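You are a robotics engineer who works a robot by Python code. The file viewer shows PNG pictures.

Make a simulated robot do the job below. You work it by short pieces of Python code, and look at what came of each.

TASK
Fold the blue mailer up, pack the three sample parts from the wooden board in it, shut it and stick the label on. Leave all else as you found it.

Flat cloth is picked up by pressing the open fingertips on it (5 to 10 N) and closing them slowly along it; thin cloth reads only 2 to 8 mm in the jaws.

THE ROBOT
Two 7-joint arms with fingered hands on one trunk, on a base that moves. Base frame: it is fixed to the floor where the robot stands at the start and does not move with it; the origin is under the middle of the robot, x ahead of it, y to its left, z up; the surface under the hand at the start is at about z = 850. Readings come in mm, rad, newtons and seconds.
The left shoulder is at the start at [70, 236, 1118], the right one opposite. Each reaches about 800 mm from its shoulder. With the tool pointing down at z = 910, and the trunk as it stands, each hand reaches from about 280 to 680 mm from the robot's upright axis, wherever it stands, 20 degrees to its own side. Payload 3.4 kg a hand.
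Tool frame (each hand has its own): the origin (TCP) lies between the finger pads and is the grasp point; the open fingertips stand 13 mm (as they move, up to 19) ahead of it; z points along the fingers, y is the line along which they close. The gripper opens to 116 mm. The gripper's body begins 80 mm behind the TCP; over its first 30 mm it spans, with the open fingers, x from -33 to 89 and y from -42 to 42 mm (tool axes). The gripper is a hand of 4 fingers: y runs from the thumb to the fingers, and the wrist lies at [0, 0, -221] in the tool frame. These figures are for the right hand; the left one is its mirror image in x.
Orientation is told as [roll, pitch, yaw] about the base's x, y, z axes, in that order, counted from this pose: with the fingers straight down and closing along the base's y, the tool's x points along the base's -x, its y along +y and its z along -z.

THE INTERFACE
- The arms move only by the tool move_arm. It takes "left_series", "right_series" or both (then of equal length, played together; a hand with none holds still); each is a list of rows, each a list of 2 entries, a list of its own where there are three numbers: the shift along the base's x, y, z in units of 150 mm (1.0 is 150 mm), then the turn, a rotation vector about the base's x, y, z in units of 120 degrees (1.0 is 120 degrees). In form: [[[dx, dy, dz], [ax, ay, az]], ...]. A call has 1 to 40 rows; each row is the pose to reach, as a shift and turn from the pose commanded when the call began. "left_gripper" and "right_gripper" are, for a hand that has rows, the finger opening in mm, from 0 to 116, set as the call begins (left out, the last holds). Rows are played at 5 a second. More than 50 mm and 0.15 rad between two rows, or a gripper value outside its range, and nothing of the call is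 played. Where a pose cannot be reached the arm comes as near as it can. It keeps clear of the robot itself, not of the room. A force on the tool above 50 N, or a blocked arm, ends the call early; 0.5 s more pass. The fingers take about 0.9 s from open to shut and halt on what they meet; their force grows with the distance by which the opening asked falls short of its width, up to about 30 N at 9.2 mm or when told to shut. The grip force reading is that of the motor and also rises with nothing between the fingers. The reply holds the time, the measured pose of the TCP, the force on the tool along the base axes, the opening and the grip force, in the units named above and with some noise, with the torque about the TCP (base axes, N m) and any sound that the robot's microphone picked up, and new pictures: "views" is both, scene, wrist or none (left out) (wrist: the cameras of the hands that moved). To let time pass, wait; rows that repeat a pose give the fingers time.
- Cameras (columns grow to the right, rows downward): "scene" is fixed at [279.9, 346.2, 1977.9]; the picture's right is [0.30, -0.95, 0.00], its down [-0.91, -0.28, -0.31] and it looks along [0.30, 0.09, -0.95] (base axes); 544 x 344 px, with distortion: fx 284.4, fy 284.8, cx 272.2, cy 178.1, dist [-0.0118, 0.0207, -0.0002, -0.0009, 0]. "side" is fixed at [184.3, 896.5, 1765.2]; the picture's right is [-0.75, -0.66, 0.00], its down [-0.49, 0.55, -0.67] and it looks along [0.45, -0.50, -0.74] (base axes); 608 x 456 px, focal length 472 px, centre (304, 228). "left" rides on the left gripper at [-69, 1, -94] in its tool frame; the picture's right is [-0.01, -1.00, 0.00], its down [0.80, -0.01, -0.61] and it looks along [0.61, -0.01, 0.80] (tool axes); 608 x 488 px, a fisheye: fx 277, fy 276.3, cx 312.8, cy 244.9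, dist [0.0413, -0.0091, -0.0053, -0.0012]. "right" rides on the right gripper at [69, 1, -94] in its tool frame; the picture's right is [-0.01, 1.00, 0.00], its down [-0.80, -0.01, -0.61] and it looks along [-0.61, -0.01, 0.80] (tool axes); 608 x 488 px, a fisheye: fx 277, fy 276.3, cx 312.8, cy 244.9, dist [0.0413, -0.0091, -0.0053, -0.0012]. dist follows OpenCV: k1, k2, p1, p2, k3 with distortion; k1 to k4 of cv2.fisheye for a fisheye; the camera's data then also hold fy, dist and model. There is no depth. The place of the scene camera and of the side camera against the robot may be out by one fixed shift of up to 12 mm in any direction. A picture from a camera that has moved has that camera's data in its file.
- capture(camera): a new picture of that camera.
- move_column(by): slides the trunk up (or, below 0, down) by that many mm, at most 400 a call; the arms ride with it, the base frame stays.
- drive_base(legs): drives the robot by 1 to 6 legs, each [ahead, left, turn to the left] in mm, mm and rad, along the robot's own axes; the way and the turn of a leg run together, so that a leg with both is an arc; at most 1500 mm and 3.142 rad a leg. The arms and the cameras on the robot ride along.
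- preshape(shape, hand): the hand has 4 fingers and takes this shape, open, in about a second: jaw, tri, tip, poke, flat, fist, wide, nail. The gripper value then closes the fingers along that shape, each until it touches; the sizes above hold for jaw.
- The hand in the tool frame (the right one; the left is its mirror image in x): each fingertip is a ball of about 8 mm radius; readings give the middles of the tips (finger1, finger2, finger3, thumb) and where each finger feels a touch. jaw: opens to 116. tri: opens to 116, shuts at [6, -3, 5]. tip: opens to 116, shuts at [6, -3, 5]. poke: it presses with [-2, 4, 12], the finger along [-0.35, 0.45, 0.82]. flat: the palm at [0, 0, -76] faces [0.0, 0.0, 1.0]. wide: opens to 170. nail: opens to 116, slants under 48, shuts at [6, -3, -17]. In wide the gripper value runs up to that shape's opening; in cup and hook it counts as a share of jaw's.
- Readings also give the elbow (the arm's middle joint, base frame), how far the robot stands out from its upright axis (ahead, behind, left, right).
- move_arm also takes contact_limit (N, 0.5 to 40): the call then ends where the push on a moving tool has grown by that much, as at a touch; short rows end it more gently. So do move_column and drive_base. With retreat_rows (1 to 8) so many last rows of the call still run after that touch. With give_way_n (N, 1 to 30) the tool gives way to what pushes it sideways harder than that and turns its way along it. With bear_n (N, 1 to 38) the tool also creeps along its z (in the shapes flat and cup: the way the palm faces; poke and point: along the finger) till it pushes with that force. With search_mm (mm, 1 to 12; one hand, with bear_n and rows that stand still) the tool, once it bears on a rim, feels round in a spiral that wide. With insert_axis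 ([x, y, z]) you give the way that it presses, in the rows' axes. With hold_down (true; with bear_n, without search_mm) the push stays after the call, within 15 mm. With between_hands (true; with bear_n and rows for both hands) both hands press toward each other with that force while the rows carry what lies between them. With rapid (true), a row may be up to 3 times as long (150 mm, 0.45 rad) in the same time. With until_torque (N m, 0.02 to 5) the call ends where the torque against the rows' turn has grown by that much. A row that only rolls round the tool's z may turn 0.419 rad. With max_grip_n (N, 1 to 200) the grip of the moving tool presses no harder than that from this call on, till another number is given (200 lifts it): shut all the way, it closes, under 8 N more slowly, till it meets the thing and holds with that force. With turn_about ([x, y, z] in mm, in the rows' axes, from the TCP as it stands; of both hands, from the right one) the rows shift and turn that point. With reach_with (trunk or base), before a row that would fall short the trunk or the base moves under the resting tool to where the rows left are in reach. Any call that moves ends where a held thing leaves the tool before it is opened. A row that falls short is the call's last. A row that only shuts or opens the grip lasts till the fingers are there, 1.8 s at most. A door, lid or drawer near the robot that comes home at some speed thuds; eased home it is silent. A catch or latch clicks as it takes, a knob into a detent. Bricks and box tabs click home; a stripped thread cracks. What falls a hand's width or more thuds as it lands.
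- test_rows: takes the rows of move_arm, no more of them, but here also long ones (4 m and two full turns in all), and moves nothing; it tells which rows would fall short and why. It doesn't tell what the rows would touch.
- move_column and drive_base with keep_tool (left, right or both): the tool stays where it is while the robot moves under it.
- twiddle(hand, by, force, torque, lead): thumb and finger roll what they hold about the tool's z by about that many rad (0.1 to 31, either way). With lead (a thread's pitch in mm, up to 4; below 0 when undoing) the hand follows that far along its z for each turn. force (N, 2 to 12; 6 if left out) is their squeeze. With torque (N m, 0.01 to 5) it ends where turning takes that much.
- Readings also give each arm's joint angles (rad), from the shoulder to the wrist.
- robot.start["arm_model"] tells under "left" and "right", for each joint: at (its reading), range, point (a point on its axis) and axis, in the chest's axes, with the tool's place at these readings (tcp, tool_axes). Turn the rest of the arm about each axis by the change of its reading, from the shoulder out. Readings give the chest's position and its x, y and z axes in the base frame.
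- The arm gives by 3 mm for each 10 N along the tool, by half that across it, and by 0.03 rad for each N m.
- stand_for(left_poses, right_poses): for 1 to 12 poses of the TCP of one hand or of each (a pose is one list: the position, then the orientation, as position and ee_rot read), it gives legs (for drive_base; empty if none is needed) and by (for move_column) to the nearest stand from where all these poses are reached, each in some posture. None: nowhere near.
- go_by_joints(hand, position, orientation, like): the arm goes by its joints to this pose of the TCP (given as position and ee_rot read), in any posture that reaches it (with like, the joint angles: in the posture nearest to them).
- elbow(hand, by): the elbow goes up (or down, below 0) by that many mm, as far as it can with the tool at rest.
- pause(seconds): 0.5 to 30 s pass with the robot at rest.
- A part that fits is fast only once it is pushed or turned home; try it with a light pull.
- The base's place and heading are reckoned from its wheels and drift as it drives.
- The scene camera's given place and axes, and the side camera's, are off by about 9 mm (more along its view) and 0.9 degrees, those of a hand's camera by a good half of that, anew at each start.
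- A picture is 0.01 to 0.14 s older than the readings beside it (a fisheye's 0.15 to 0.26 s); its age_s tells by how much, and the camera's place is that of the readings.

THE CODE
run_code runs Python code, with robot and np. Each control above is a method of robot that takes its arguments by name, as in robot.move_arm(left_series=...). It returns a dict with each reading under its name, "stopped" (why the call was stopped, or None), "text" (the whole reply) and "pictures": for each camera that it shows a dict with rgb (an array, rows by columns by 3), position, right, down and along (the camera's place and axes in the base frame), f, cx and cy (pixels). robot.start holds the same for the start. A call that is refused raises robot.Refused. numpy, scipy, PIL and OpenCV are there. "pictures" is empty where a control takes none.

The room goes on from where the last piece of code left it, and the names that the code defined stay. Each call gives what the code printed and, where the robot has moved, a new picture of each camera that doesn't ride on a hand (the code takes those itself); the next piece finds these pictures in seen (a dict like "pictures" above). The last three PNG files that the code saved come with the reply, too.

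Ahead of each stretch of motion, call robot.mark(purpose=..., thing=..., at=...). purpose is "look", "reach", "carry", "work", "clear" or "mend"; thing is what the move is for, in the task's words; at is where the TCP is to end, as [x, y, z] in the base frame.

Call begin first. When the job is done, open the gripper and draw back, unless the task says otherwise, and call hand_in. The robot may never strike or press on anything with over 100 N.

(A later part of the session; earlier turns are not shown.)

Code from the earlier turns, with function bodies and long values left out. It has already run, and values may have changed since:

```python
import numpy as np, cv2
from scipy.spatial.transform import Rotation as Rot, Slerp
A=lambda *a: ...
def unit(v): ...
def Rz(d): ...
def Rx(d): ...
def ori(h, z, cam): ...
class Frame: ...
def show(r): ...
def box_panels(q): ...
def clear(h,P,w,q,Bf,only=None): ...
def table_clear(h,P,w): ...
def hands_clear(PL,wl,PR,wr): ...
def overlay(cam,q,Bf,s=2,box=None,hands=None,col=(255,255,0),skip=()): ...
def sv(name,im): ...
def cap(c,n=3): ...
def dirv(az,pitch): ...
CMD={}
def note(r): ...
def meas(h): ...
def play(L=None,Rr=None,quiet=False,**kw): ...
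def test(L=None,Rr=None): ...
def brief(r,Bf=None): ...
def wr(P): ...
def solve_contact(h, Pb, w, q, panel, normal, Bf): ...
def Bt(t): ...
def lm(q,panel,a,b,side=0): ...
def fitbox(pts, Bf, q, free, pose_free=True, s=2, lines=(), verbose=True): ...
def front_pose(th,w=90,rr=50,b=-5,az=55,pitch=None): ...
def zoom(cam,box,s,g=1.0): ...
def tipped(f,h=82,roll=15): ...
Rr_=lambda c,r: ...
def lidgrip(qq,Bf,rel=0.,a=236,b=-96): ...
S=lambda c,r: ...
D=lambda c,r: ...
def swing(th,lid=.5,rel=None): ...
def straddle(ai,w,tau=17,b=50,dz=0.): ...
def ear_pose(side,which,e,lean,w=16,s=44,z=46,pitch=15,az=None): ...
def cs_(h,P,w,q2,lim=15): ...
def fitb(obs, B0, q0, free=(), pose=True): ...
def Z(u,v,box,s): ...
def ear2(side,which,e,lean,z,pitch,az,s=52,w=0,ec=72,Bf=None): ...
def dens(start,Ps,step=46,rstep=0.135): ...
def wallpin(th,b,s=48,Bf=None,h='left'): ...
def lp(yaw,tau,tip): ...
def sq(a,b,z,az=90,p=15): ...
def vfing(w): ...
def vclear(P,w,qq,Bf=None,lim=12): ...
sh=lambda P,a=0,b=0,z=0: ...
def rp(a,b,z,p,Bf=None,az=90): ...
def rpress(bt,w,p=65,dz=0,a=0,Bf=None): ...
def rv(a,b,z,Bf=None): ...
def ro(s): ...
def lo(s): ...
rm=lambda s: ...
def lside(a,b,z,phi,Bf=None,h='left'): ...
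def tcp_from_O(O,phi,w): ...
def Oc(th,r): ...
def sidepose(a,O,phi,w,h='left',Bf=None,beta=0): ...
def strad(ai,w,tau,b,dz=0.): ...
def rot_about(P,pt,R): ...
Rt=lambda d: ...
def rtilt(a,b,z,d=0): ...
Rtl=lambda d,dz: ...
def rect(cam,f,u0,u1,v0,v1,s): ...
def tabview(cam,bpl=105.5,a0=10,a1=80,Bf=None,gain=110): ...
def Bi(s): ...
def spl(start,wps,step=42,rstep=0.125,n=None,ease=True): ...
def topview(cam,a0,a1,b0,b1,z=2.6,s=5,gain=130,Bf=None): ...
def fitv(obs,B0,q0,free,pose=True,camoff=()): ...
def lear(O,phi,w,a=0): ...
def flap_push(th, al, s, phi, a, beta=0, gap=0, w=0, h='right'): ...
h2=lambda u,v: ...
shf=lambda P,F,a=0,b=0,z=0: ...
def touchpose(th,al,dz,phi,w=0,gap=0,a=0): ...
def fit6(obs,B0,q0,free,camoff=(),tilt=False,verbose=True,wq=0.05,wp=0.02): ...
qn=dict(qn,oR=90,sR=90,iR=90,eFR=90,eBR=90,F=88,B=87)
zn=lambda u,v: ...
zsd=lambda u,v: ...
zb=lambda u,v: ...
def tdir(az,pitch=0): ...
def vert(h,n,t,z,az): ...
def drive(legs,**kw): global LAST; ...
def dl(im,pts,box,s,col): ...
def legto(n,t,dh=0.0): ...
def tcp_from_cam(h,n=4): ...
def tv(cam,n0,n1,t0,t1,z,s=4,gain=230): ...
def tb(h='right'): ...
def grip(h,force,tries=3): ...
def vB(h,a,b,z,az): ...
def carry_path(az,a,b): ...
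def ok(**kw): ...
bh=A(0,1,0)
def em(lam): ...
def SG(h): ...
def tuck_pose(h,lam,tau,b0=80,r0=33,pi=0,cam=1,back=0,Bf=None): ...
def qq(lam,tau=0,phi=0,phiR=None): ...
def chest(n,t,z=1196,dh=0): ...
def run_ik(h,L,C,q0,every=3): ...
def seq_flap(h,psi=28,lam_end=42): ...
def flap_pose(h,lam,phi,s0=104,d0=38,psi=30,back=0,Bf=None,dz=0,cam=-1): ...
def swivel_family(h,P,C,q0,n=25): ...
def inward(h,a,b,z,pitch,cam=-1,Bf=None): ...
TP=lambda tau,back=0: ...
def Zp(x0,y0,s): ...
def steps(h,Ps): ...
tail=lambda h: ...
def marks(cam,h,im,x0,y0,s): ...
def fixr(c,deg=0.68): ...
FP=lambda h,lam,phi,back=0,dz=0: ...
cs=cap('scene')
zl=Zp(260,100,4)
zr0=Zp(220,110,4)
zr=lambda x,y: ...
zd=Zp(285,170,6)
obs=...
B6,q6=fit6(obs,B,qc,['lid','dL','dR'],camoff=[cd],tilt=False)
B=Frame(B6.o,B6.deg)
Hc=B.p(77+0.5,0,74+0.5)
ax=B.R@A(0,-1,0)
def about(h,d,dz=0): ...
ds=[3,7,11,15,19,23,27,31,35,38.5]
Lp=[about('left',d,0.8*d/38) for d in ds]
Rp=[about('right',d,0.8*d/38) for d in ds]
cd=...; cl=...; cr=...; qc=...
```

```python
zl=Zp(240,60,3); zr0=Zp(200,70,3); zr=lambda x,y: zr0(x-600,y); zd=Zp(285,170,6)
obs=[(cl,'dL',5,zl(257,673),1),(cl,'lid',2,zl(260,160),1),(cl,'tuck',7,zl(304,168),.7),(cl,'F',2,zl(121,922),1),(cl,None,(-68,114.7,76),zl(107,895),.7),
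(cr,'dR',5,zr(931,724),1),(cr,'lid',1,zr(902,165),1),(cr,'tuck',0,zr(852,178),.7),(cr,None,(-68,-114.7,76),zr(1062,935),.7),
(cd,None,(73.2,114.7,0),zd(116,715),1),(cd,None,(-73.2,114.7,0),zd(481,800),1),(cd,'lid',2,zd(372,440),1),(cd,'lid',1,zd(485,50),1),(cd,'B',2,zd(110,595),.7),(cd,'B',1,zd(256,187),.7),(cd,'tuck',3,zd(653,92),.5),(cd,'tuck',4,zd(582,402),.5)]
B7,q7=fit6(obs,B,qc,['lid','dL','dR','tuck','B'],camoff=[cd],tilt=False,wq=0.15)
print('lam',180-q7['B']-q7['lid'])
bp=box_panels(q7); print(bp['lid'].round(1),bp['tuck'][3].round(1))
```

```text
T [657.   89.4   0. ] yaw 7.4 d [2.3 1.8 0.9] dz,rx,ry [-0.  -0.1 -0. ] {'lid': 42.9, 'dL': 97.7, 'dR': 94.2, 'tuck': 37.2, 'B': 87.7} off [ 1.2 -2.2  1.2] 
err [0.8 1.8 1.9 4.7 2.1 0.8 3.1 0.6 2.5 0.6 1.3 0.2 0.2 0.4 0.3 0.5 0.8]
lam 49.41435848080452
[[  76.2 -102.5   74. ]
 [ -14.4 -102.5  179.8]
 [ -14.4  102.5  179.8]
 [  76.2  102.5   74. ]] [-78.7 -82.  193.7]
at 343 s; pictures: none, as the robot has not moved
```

```python
B=Frame(B7.o,18.6+7.2); qn['B']=87.7; HG=A(76.2,0,74); LAM=49.4
def orient(h,pitch,tilt):
    # pitch of fingers below +a, camera forward/up; tilt: top leans outward
    p=np.radians(pitch); z=A(np.cos(p),0,-np.sin(p)); c=A(np.sin(p),0,np.cos(p)); Rt_=Rx(-SG(h)*tilt)
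    return ori(h,Rt_@z,Rt_@c),Rt_@z,Rt_@c
WO=14
def lid_press(lam,s,gap=0,b=12,pitch=90,tilt=8,Bf=None):
    e,m=em(lam); R_,z,c=orient('left',pitch,tilt); y=unit(np.cross(c,z)); y=y*np.sign(y[1])
    ball=HG+s*e-(9.3+gap)*m+b*bh
    return (Bf or B).P(ball-4.3*z+19*c-(7.5+WO/2)*y*0.0-(7.5+WO/2)*(y-A(0,y[1],0)),R_)
def tuck_push(lam,tau,c_,gap=0,b=-8,pitch=70,tilt=0,Bf=None):
    e,m=em(lam); t=np.radians(tau); rho=np.cos(t)*e+np.sin(t)*m; nn=np.sin(t)*e-np.cos(t)*m
    R_,z,c=orient('right',pitch,tilt)
    ball=HG+139.2*e+c_*rho+(9.3+gap)*nn+b*bh
    return (Bf or B).P(ball-4.3*z-19*c,R_)
for lam,tau,s,c_ in [(49.4,37,90,52),(46,60,89.5,49),(40,82,89,46),(33,101,88,43),(26,103,87,42),(20,100,86,41)]:
    PL=lid_press(lam,s); PR=tuck_push(lam,tau,c_); q_=qq(lam,tau,89)
    print(lam,tau,B.inv(PL[0]).round(0),B.inv(PR[0]).round(0),cs_('left',PL,WO,q_,12),cs_('right',PR,WO,q_,12),hands_clear(PL,WO,PR,WO),box_panels(q_)['tuck'][3].round(0))
def bk(P,d): return (P[0]-d*P[1][:,2],P[1])
P0=CMD['left']
wl=[bk(P0,36),B.P(A(-66,145,160),orient('left',42,12)[0]),B.P(A(-15,160,205),orient('left',74,16)[0]),B.P(A(40,85,200),orient('left',88,12)[0]),lid_press(LAM,90,gap=22),lid_press(LAM,90,gap=8)]
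Lp=[bk(P0,3),bk(P0,18)]+spl(bk(P0,18),wl,step=40,rstep=0.13)
q_=qq(LAM,37,89)
for i,P in enumerate(Lp): print(i,B.inv(P[0]).round(0),cs_('left',P,WO,q_,14),hands_clear(P,WO,CMD['right'],2))
ok(L=Lp)
```

```text
49.4 37 [ 44.  13. 155.] [-83.  -8. 197.] {'lid': (-0.5, 7)} {'tuck': (-0.6, 7)} 44.1 [-79. -82. 194.]
46 60 [ 40.  13. 151.] [-90.  -8. 169.] {'lid': (-0.5, 7)} {'tuck': (-0.8, 7)} 33.7 [-84. -82. 158.]
40 82 [ 33.  13. 145.] [-90.  -8. 137.] {'lid': (-0.6, 7)} {'tuck': (-0.7, 7)} 24.4 [-79. -82. 119.]
33 101 [ 26.  13. 136.] [-85.  -8. 111.] {'lid': (-0.6, 7)} {'tuck': (-0.6, 7)} 19.1 [-65. -82.  89.]
26 103 [ 21.  13. 127.] [-87.  -8.  94.] {'lid': (-0.7, 7)} {'tuck': (-0.5, 7)} 20.6 [-64. -82.  71.]
20 100 [ 18.  13. 118.] [-90.  -8.  80.] {'lid': (-0.7, 7)} {'F': (2.9, 7), 'tuck': (-0.4, 7)} 23.2 [-66. -82.  57.]
0 [-22.  96. 130.] {'lid': (8.6, 7), 'tuck': (9.3, 0), 'dL': (-5.0, 5)} 65.8
1 [-36.  96. 135.] {'tuck': (9.3, 1), 'dL': (-3.8, 7)} 65.9
2 [-57.  97. 142.] {'tuck': (8.6, 3), 'dL': (8.5, 7)} 71.2
3 [-67. 114. 149.] {'tuck': (0.5, 3)} 102.8
4 [-69. 127. 153.] {'tuck': (-3.1, 3)} 130.0
5 [-68. 138. 156.] {'tuck': (3.2, 3)} 146.4
6 [-64. 148. 163.] {'tuck': (12.7, 3)} 158.1
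7 [-57. 155. 174.] {} 168.7
8 [-46. 161. 186.] {} 178.9
9 [-33. 163. 198.] {} 188.2
10 [-19. 162. 205.] {} 193.5
11 [  0. 145. 204.] {} 180.9
12 [ 23. 114. 203.] {} 156.5
13 [ 42.  81. 199.] {} 134.1
14 [ 55.  47. 190.] {} 110.1
15 [ 61.  14. 171.] {} 85.6
16 [ 50.  13. 160.] {'lid': (7.5, 7)} 71.6
17 rows: left hand would fall short: row 4, 5, 6, 7, 8, 9, 10 (row 4: joint 4 at its end (1 is at the shoulder); short by 23.0 mm and 0.122 rad; another posture of the arm reaches the last pose; with reach_with the robot looks for a place from which the rows are in reach)
at 343 s; pictures: scene, side
```

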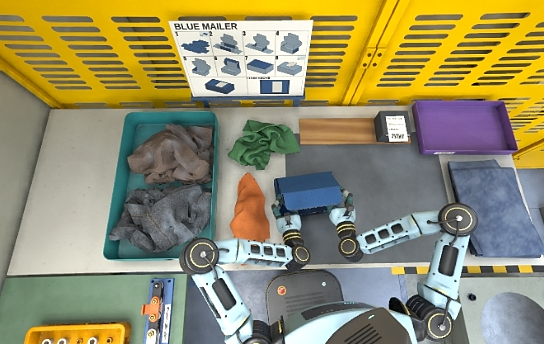

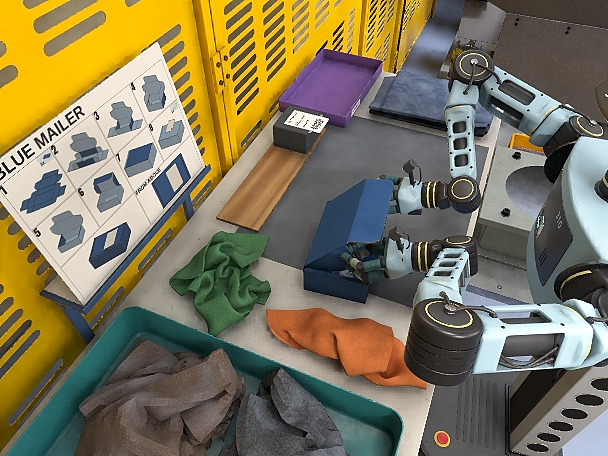

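```python
def Pq(h,a,b,z,pitch,tilt=0,yaw=0):
    R_=Rz(SG(h)*yaw)@orient(h,pitch,tilt)[0]
    return B.P(A(a,SG(h)*b,z),R_)
print(B.I(P0)[0].round(1),B.I(P0)[1].round(2))
P1=sh(P0,a=-13,b=1.5,z=2)
wl=[Pq('left',-54,95,133,23,0,6),Pq('left',-76,88,136,34,0,5),Pq('left',-98,78,150,48,0,3),Pq('left',-119,68,180,60),Pq('left',-112,60,222,69,2),Pq('left',-45,42,226,81,5),Pq('left',35,18,196,89,8),lid_press(LAM,90,gap=12)]
Lp=[sh(P0,b=1.5),P1]+spl(P1,wl,step=38,rstep=0.125)+[lid_press(LAM,90,gap=3)]
print(steps('left',Lp))
for i,P in enumerate(Lp): print(i,B.inv(P[0]).round(0),cs_('left',P,WO+4,q_,14),hands_clear(P,WO,CMD['right'],2))
ok(L=Lp)
```

```text
[-19.3  96.6 129.1] [[-0.3  -0.07  0.95]
 [-0.1   0.99  0.05]
 [-0.95 -0.08 -0.3 ]]
(np.float64(35.2), np.float64(0.116))
0 [-19.  98. 129.] {'lid': (6.9, 7), 'tuck': (9.0, 0), 'dL': (-1.4, 5)} 67.5
1 [-32.  98. 131.] {'tuck': (11.3, 1), 'dL': (-0.3, 6)} 67.9
2 [-44.  97. 132.] {'tuck': (13.1, 1), 'dL': (1.7, 7)} 60.1
3 [-62.  93. 134.] {'tuck': (13.6, 2)} 57.6
4 [-74.  89. 136.] {} 64.2
5 [-85.  84. 140.] {'tuck': (12.7, 3)} 73.0
6 [-95.  79. 147.] {'tuck': (11.8, 3)} 74.3
7 [-107.   74.  159.] {} 75.8
8 [-118.   69.  177.] {} 76.8
9 [-117.   64.  207.] {} 79.6
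10 [-105.   58.  223.] {} 83.3
11 [-72.  49. 226.] {} 85.9
12 [-38.  40. 226.] {} 87.6
13 [ -5.  30. 218.] {} 83.7
14 [ 25.  21. 203.] {} 79.0
15 [ 47.  14. 177.] {} 78.4
16 [ 53.  13. 162.] {'lid': (11.4, 7)} 74.9
17 [ 46.  13. 157.] {'lid': (2.4, 7)} 67.5
18 rows: every row is in reach
at 343 s; pictures: scene, side
```

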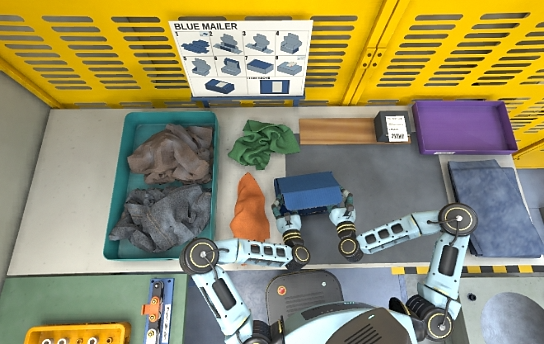

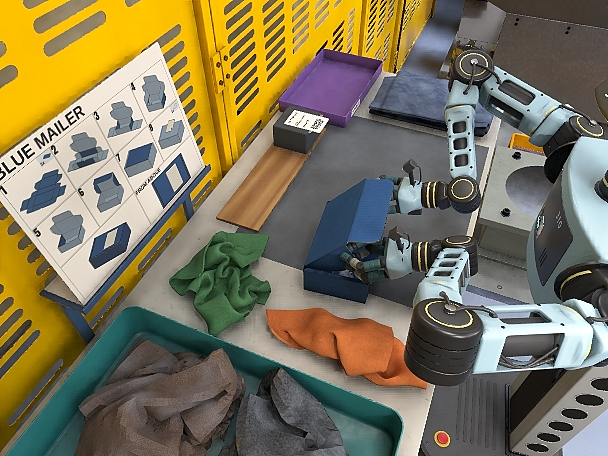

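```python
WO=18
P1=sh(P0,a=-13,b=5,z=2)
wl=[Pq('left',-56,99,133,23,0,6),Pq('left',-78,89,136,34,0,5),Pq('left',-99,78,150,48,0,3),Pq('left',-119,68,180,60),Pq('left',-112,60,222,69,2),Pq('left',-45,42,226,81,5),Pq('left',35,18,196,89,8),lid_press(LAM,90,gap=12)]
Lp=[sh(P0,b=4,z=1),P1]+spl(P1,wl,step=38,rstep=0.125)+[lid_press(LAM,90,gap=3)]
print([(i,cs_('left',P,WO,q_,8)) for i,P in enumerate(Lp) if cs_('left',P,WO,q_,8)])
if ok(L=Lp):
    robot.mark(purpose="reach",thing="top of the mailer's lid",at=[float(x) for x in Lp[-1][0]])
    r=play(L=Lp,left_gripper=WO)
    for h in CMD: print(h,r.get(h+'_touch'),r[h+'_joint angles'])
    cr=fixr(cap('right')); cl=cap('left'); cd=cap('side'); qc=qq(LAM,37,90,94)
    sv('a.png',overlay(cl,qc,B,2)); sv('c.png',overlay(cr,qc,B,2)); sv('b.png',np.hstack([zoom(cd,(285,170,405,315),6,0.7),overlay(cd,qc,B,6,box=(285,170,405,315))]))
```

```text
[(0, {'lid': (6.2, 7), 'dL': (1.2, 5)}), (1, {'dL': (3.2, 6)}), (2, {'dL': (5.7, 7)}), (17, {'lid': (2.5, 7)})]
18 rows: every row is in reach
t 346.8 stopped: None ['left_touch: [-, [22.9, 17.8, 14.3], -, -]', 'right_touch: [[17.5, 1.7, 4.5], [-18.5, 2.5, 3.7], [-17.6, -0.6, 3.5], [18.5, -1.4, 3.2]]', "left joints allow a turn about the tool's z of: [2.269, -3.84]", 'stops so far: 1, the hardest at 54 N']
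  left box pos [ 44.8  13.  154.7] err [-1.2  0.4 -2.2] 0.002 F [2.1 2.  2.9] T [ 0.06  0.01 -0.07] w 19.1 g 0.0
  right box pos [-20.  -99.4 130.9] err [0.8 3.1 1. ] 0.009 F [-2.3  0.2  0.4] T [-0.05  0.07  0.04] w 0.4 g 11.8
left [None, [22.9, 17.8, 14.3], None, None] [1.789, 0.18, -1.571, 1.058, -1.316, 1.599, -0.681]
right [[17.5, 1.7, 4.5], [-18.5, 2.5, 3.7], [-17.6, -0.6, 3.5], [18.5, -1.4, 3.2]] [1.861, 0.579, -2.091, 2.412, -2.847, 1.689, 0.55]
at 347 s; pictures: scene, side, a.png, c.png, b.png
```

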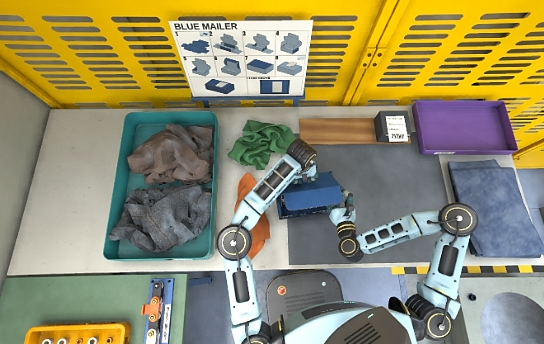

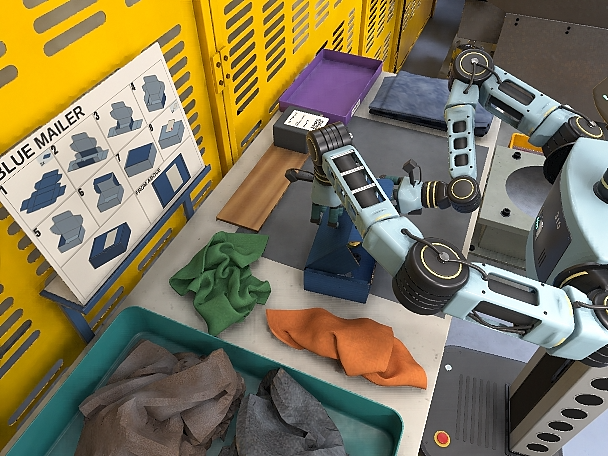

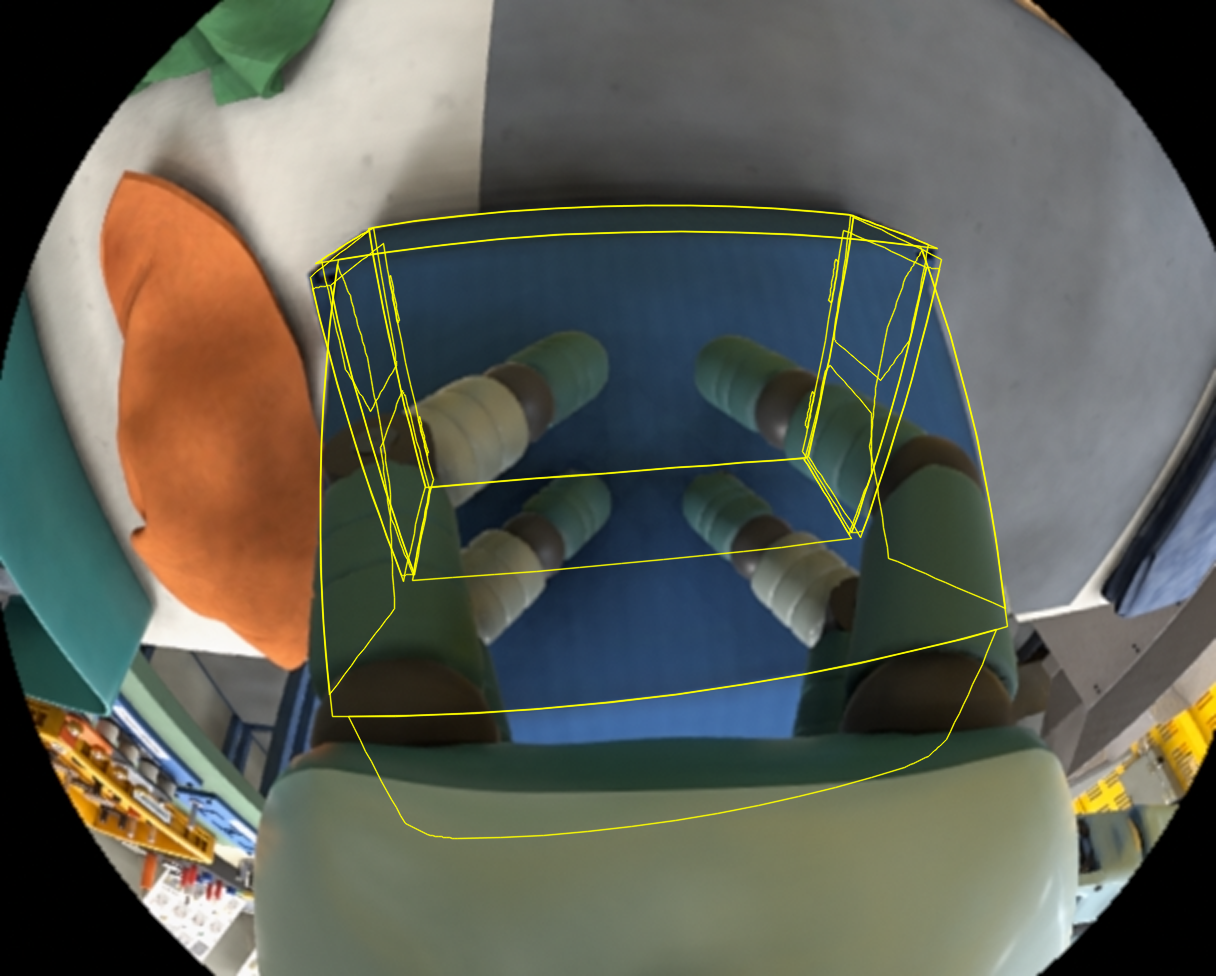

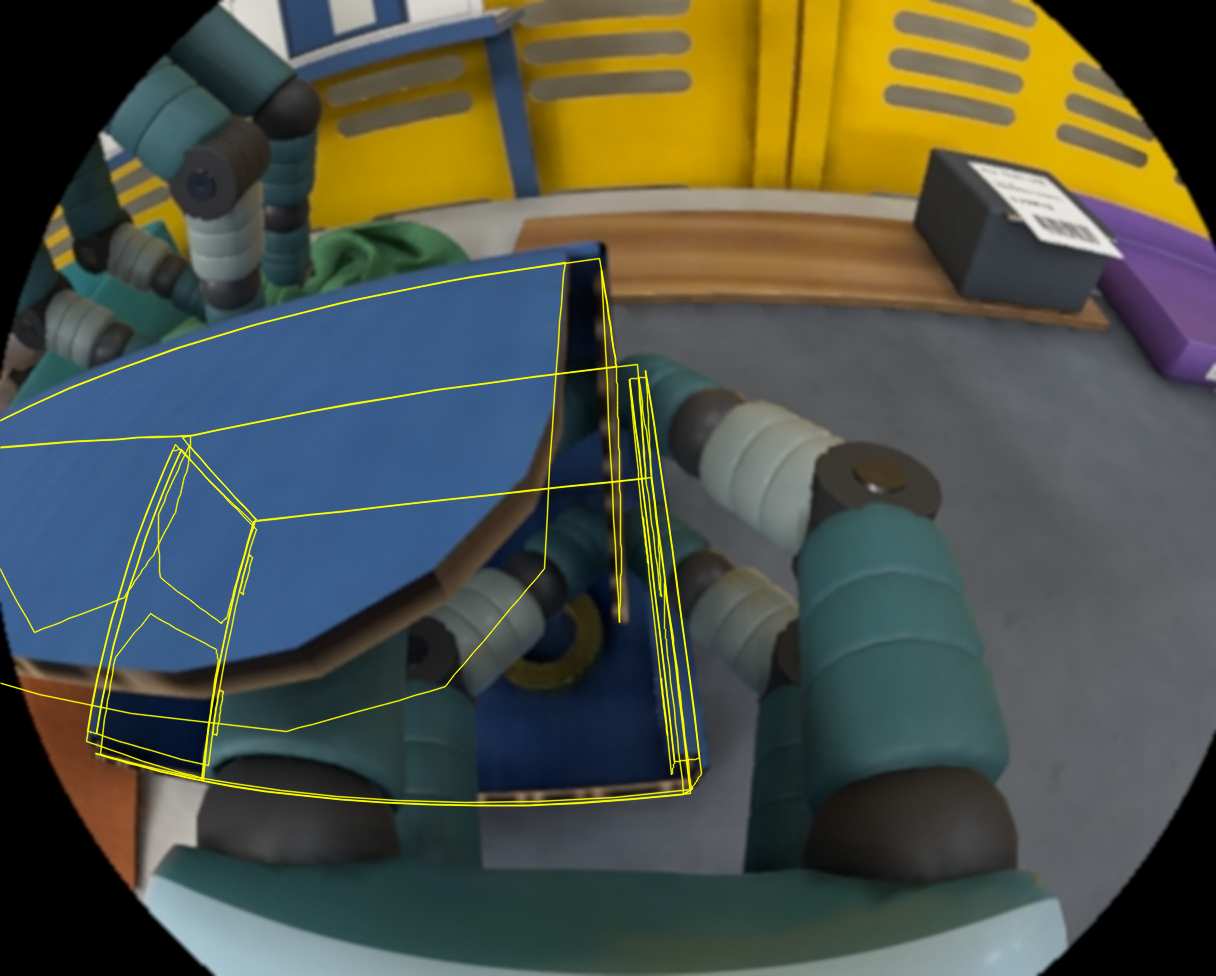

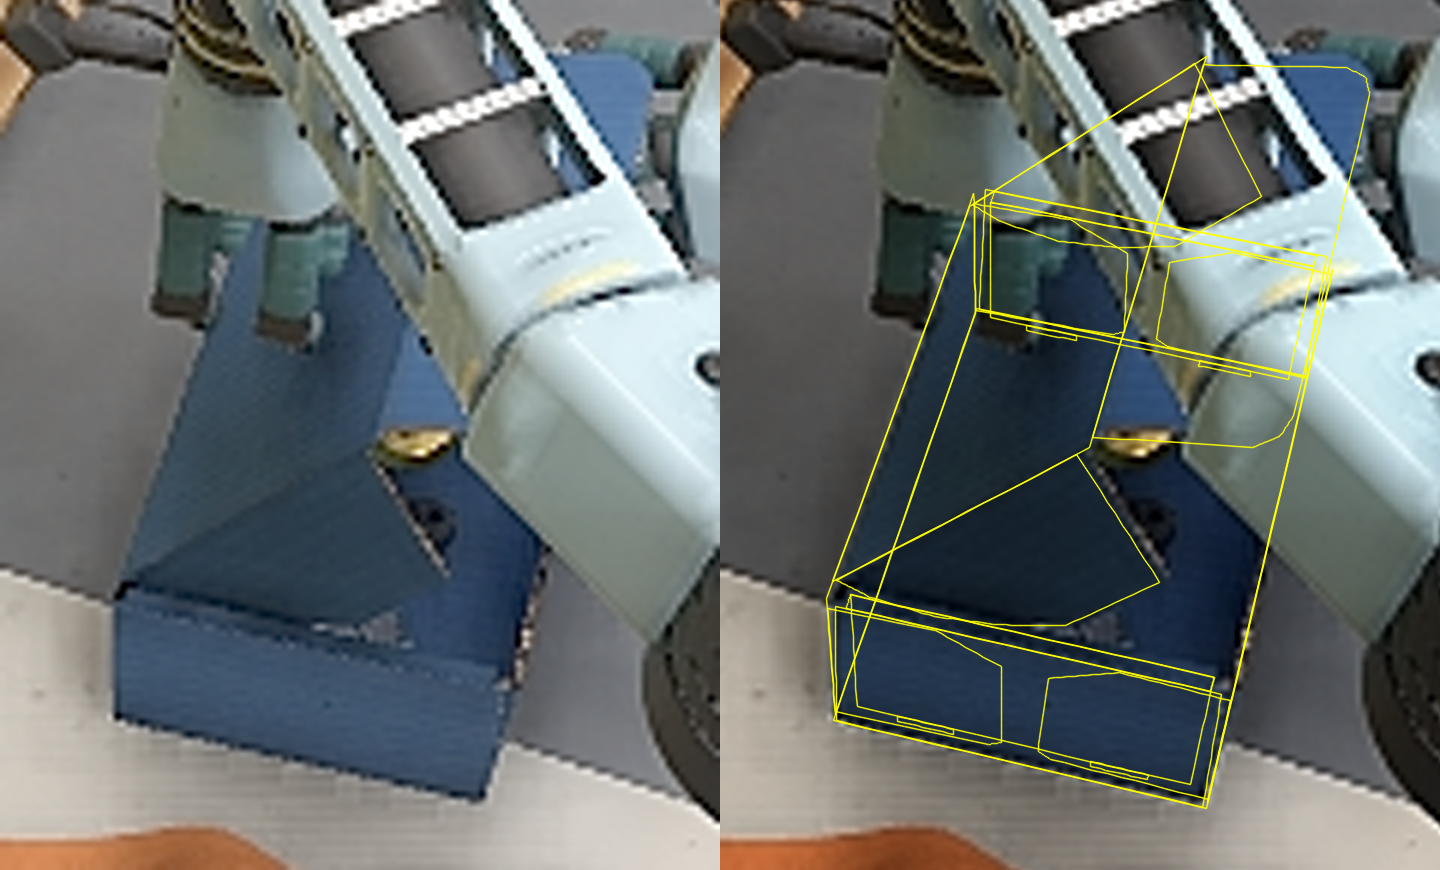

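```python
P0=CMD['right']; P1=sh(P0,a=-13,b=-2.5,z=1)
wr_=[Pq('right',-57,102,132,23,0,5),Pq('right',-79,91,135,34,0,4),Pq('right',-100,77,149,47,0,3),Pq('right',-122,58,178,58),Pq('right',-116,34,214,66),Pq('right',-96,14,218,69),tuck_push(LAM,37,52,gap=10)]
Rp=[sh(P0,b=-2.5),P1]+spl(P1,wr_,step=36,rstep=0.125)
print(steps('right',Rp))
for i,P in enumerate(Rp): print(i,B.inv(P[0]).round(0),cs_('right',P,WO,q_,12),hands_clear(CMD['left'],WO,P,WO))
okk=ok(Rr=Rp)
```

```text
(np.float64(33.2), np.float64(0.118))
0 [ -21. -105.  130.] {'lid': (7.5, 7), 'tuck': (9.0, 0), 'dR': (3.5, 7)} 64.7
1 [ -34. -105.  131.] {'dR': (3.6, 7)} 74.8
2 [ -49. -104.  131.] {'dR': (7.7, 7)} 82.5
3 [-67. -97. 133.] {} 89.5
4 [-79. -91. 135.] {} 94.3
5 [-90. -84. 140.] {} 98.0
6 [-101.  -77.  149.] {} 101.6
7 [-116.  -65.  164.] {} 109.7
8 [-122.  -53.  188.] {} 110.6
9 [-116.  -34.  214.] {} 88.1
10 [-92. -12. 217.] {} 50.7
11 [-80.  -8. 207.] {'tuck': (8.6, 7)} 42.0
12 rows: every row is in reach
at 347 s; pictures: scene, side
```

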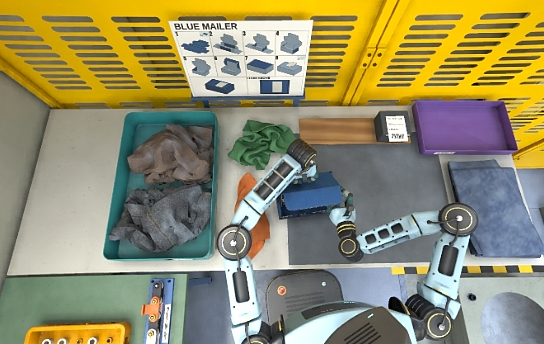

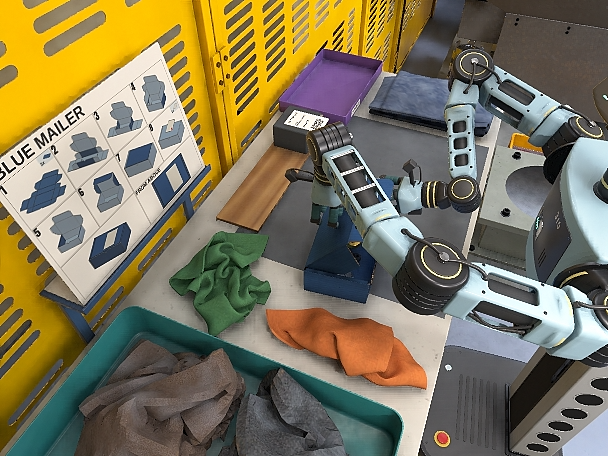

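```python
robot.mark(purpose="reach",thing="tuck flap of the mailer's lid",at=[float(x) for x in Rp[-1][0]])
r=play(Rr=Rp,right_gripper=WO)
for h in CMD: print(h,r.get(h+'_touch'),r[h+'_joint angles'])
cr=fixr(cap('right')); cl=cap('left'); cd=cap('side'); qc=qq(LAM,37,89)
sv('a.png',overlay(cl,qc,B,2)); sv('c.png',overlay(cr,qc,B,2)); sv('b.png',np.hstack([zoom(cd,(285,170,405,315),6,0.7),overlay(cd,qc,B,6,box=(285,170,405,315))]))
```

```text
t 350.2 stopped: None ['left_touch: [-, [22.3, 19.0, 14.2], -, -]', "right joints allow a turn about the tool's z of: [3.665, -2.793]", 'stops so far: 1, the hardest at 54 N']
  left box pos [ 45.5  14.7 153.2] err [-0.5  2.1 -3.7] 0.003 F [ 2.  -0.7  0.7] T [-0.02 -0.02 -0.01] w 18.9 g 0.0
  right box pos [-80.   -4.2 209. ] err [0.4 3.8 1.8] 0.006 F [0.7 0.3 0.6] T [-0.02 -0.   -0.01] w 18.4 g 0.1
left [None, [22.3, 19.0, 14.2], None, None] [1.787, 0.182, -1.573, 1.065, -1.316, 1.597, -0.675]
right None [1.981, 0.365, -1.494, 1.876, -1.494, 1.653, -0.052]
at 350 s; pictures: scene, side, a.png, c.png, b.png
```

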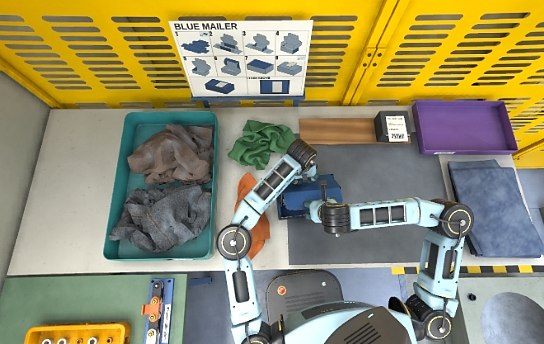

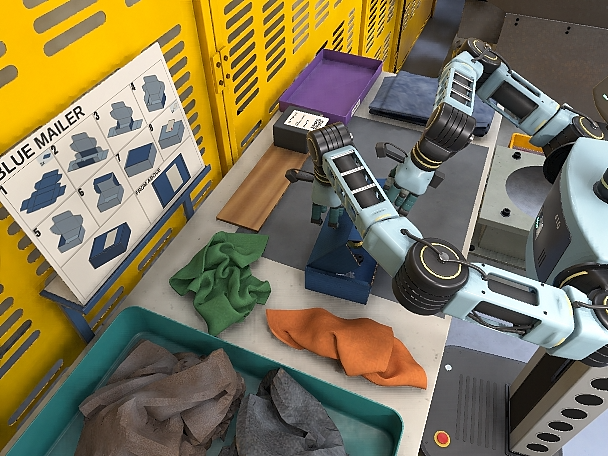

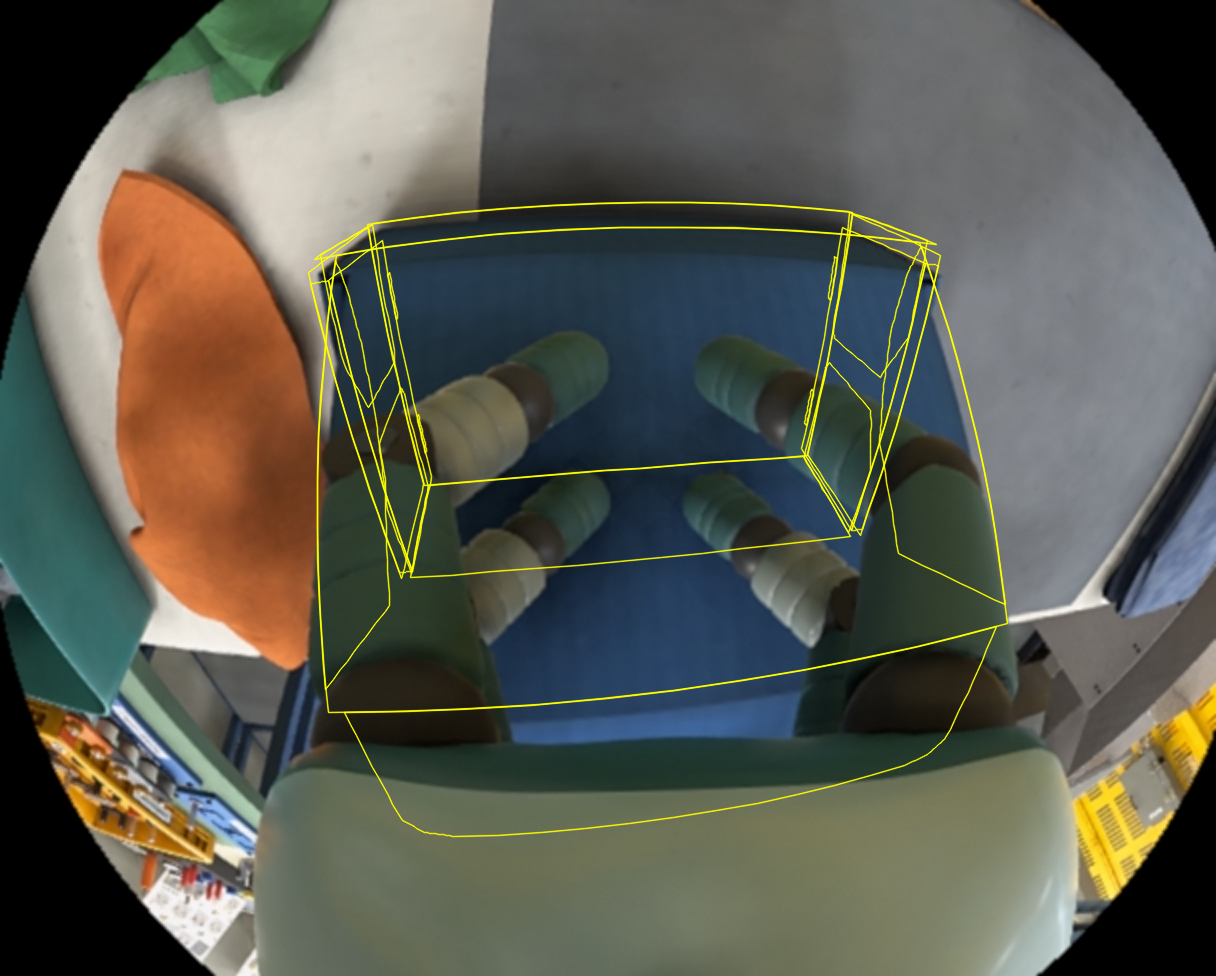

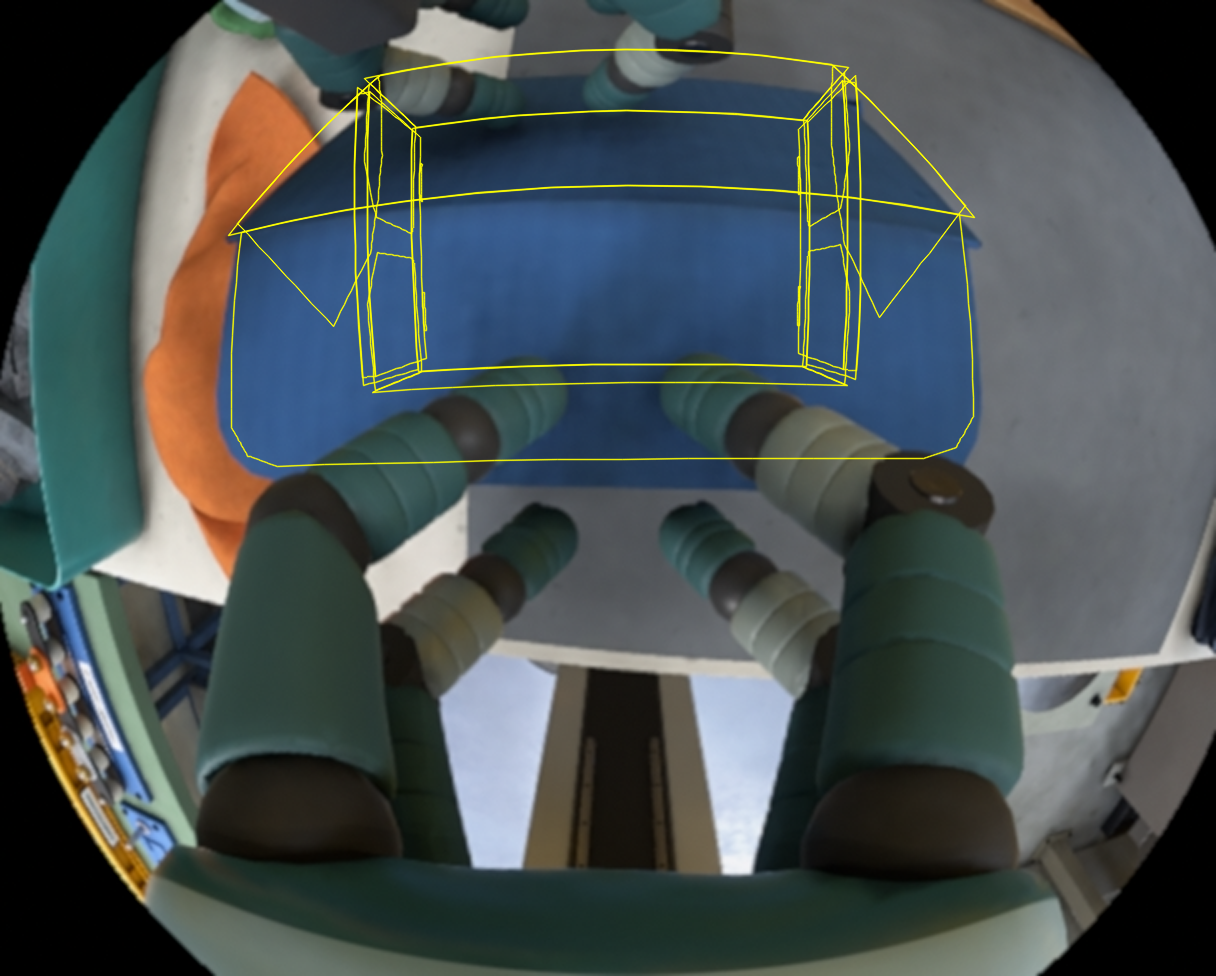

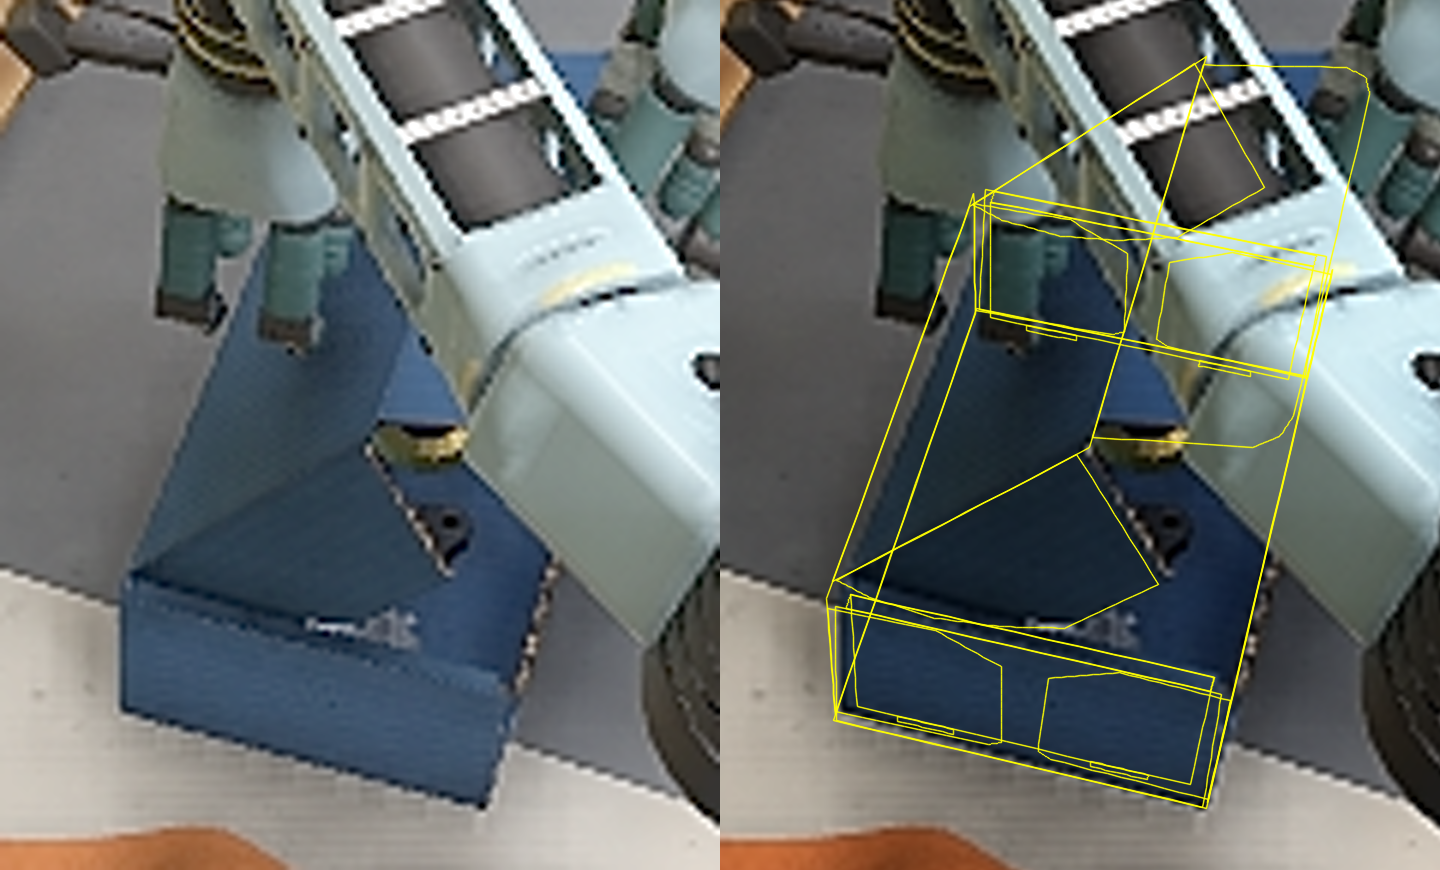

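```python
sv('a.png',zoom(cl,(140,90,500,190),4,0.6)); sv('b.png',zoom(cr,(90,10,510,260),3,0.6)); cs=cap('scene'); sv('c.png',zoom(cs,(255,155,375,230),9,0.7))
```

```text
at 350 s; pictures: a.png, b.png, c.png
```

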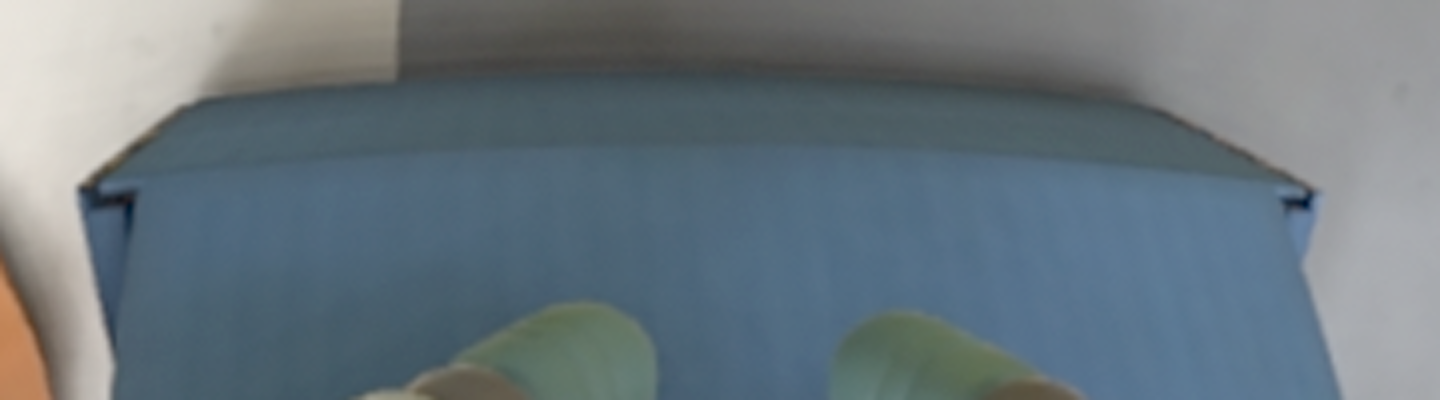

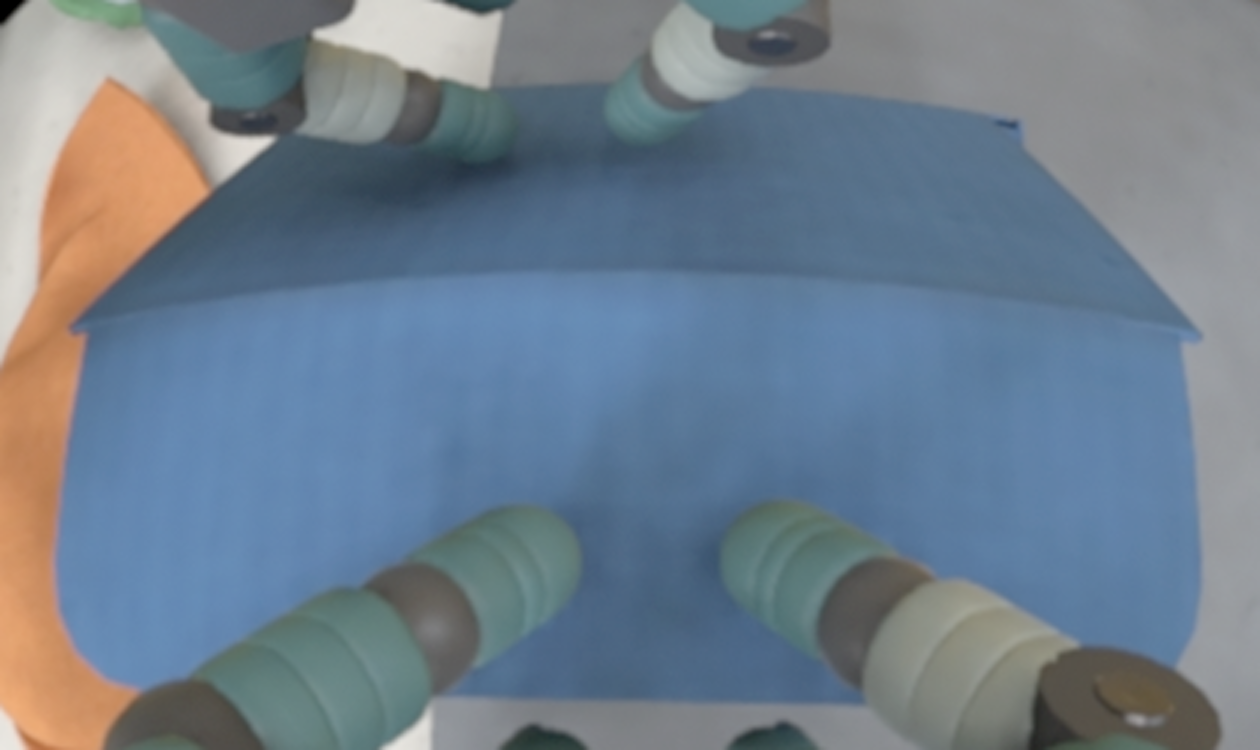

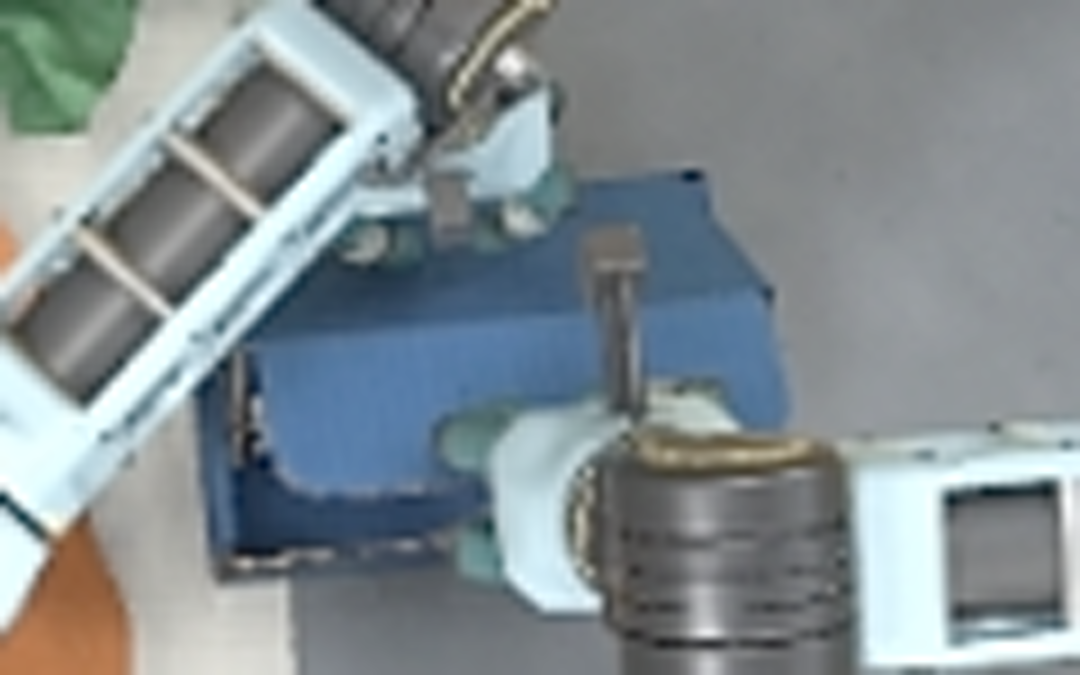

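```python
zl=Zp(140,90,4); zr=Zp(90,10,3); zs=Zp(255,155,9)
obs=[(cl,'B',2,zl(97,185),1),(cl,'B',1,zl(1312,196),1),(cl,'B',3,zl(193,103),.6),(cl,'B',0,zl(1145,106),.6),
(cr,'lid',2,zr(72,328),1),(cr,'lid',1,zr(1200,338),1),(cr,'B',1,zr(1019,124),.7),(cr,'tuck',4,zr(135,692),.3),
(cd,None,(73.2,114.7,0),zd(121,710),1),(cd,None,(-73.2,114.7,0),zd(487,806),1),(cd,'lid',2,zd(371,432),1),(cd,'dL',5,zd(449,575),1),(cd,'F',2,zd(515,692),.7),
(cs,'F',2,zs(226,566),.7),(cs,'lid',1,zs(771,292),.7),(cs,'B',1,zs(703,175),.7)]
B8,q8=fit6(obs,B,qc,['lid','dL','tuck','B','F'],camoff=[cd,cs],tilt=True,wq=0.2)
print('lam',180-q8['B']-q8['lid'])
B8,q8=fit6(obs,B,qc,['lid','dL','tuck','B','F'],camoff=[cd,cs],tilt=False,wq=0.2)
print('lam',180-q8['B']-q8['lid'])
bp=box_panels(q8); print(bp['lid'].round(1),bp['tuck'][3].round(1),bp['F'][2])
sv('a.png',overlay(cr,q8,B8,3,box=(90,10,510,260)))
for h in CMD: print(h,B8.inv(meas(h)[0]).round(1),B8.inv(CMD[h][0]).round(1),{k:round(float(v[0]),1) for k,v in clear(h,meas(h),WO,q8,B8).items() if v[0]<15})
```

```text
T [649.8  87.    0. ] yaw 5.2 d [-7.4 -1.5 -2. ] dz,rx,ry [-0.5  0.   0.9] {'lid': 38.6, 'dL': 88.4, 'tuck': 38.7, 'B': 90.4, 'F': 88.0} off [ 2.2 -1.   1.4  0.1 -0.4  0.1] 
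err [0.7 1.  2.4 0.8 1.  1.5 2.7 0.7 0.6 0.7 0.3 0.3 0.2 0.2 0.2 0.7]
lam 51.033167977562286
T [650.   87.2   0. ] yaw 5.2 d [-7.2 -1.4 -2. ] dz,rx,ry [-0.  0.  0.] {'lid': 39.3, 'dL': 88.3, 'tuck': 39.2, 'B': 89.2, 'F': 88.7} off [ 2.1 -1.   1.3 -0.  -0.4  0. ] 
err [0.4 0.8 2.  0.4 2.2 2.2 3.4 0.5 0.3 0.8 0.3 0.4 0.1 0.1 0.2 0.7]
lam 51.47215225757469
[[  74.2 -102.5   74.1]
 [ -12.5 -102.5  183. ]
 [ -12.5  102.5  183. ]
 [  74.2  102.5   74.1]] [-76.8 -82.  197. ] [-74.764 110.7    71.082]
left [ 52.1  17.9 153.2] [ 52.7  15.8 156.9] {'lid': 2.9}
right [-72.6  -5.4 209. ] [-72.9  -9.2 207.2] {'tuck': 2.0}
at 350 s; pictures: a.png
```

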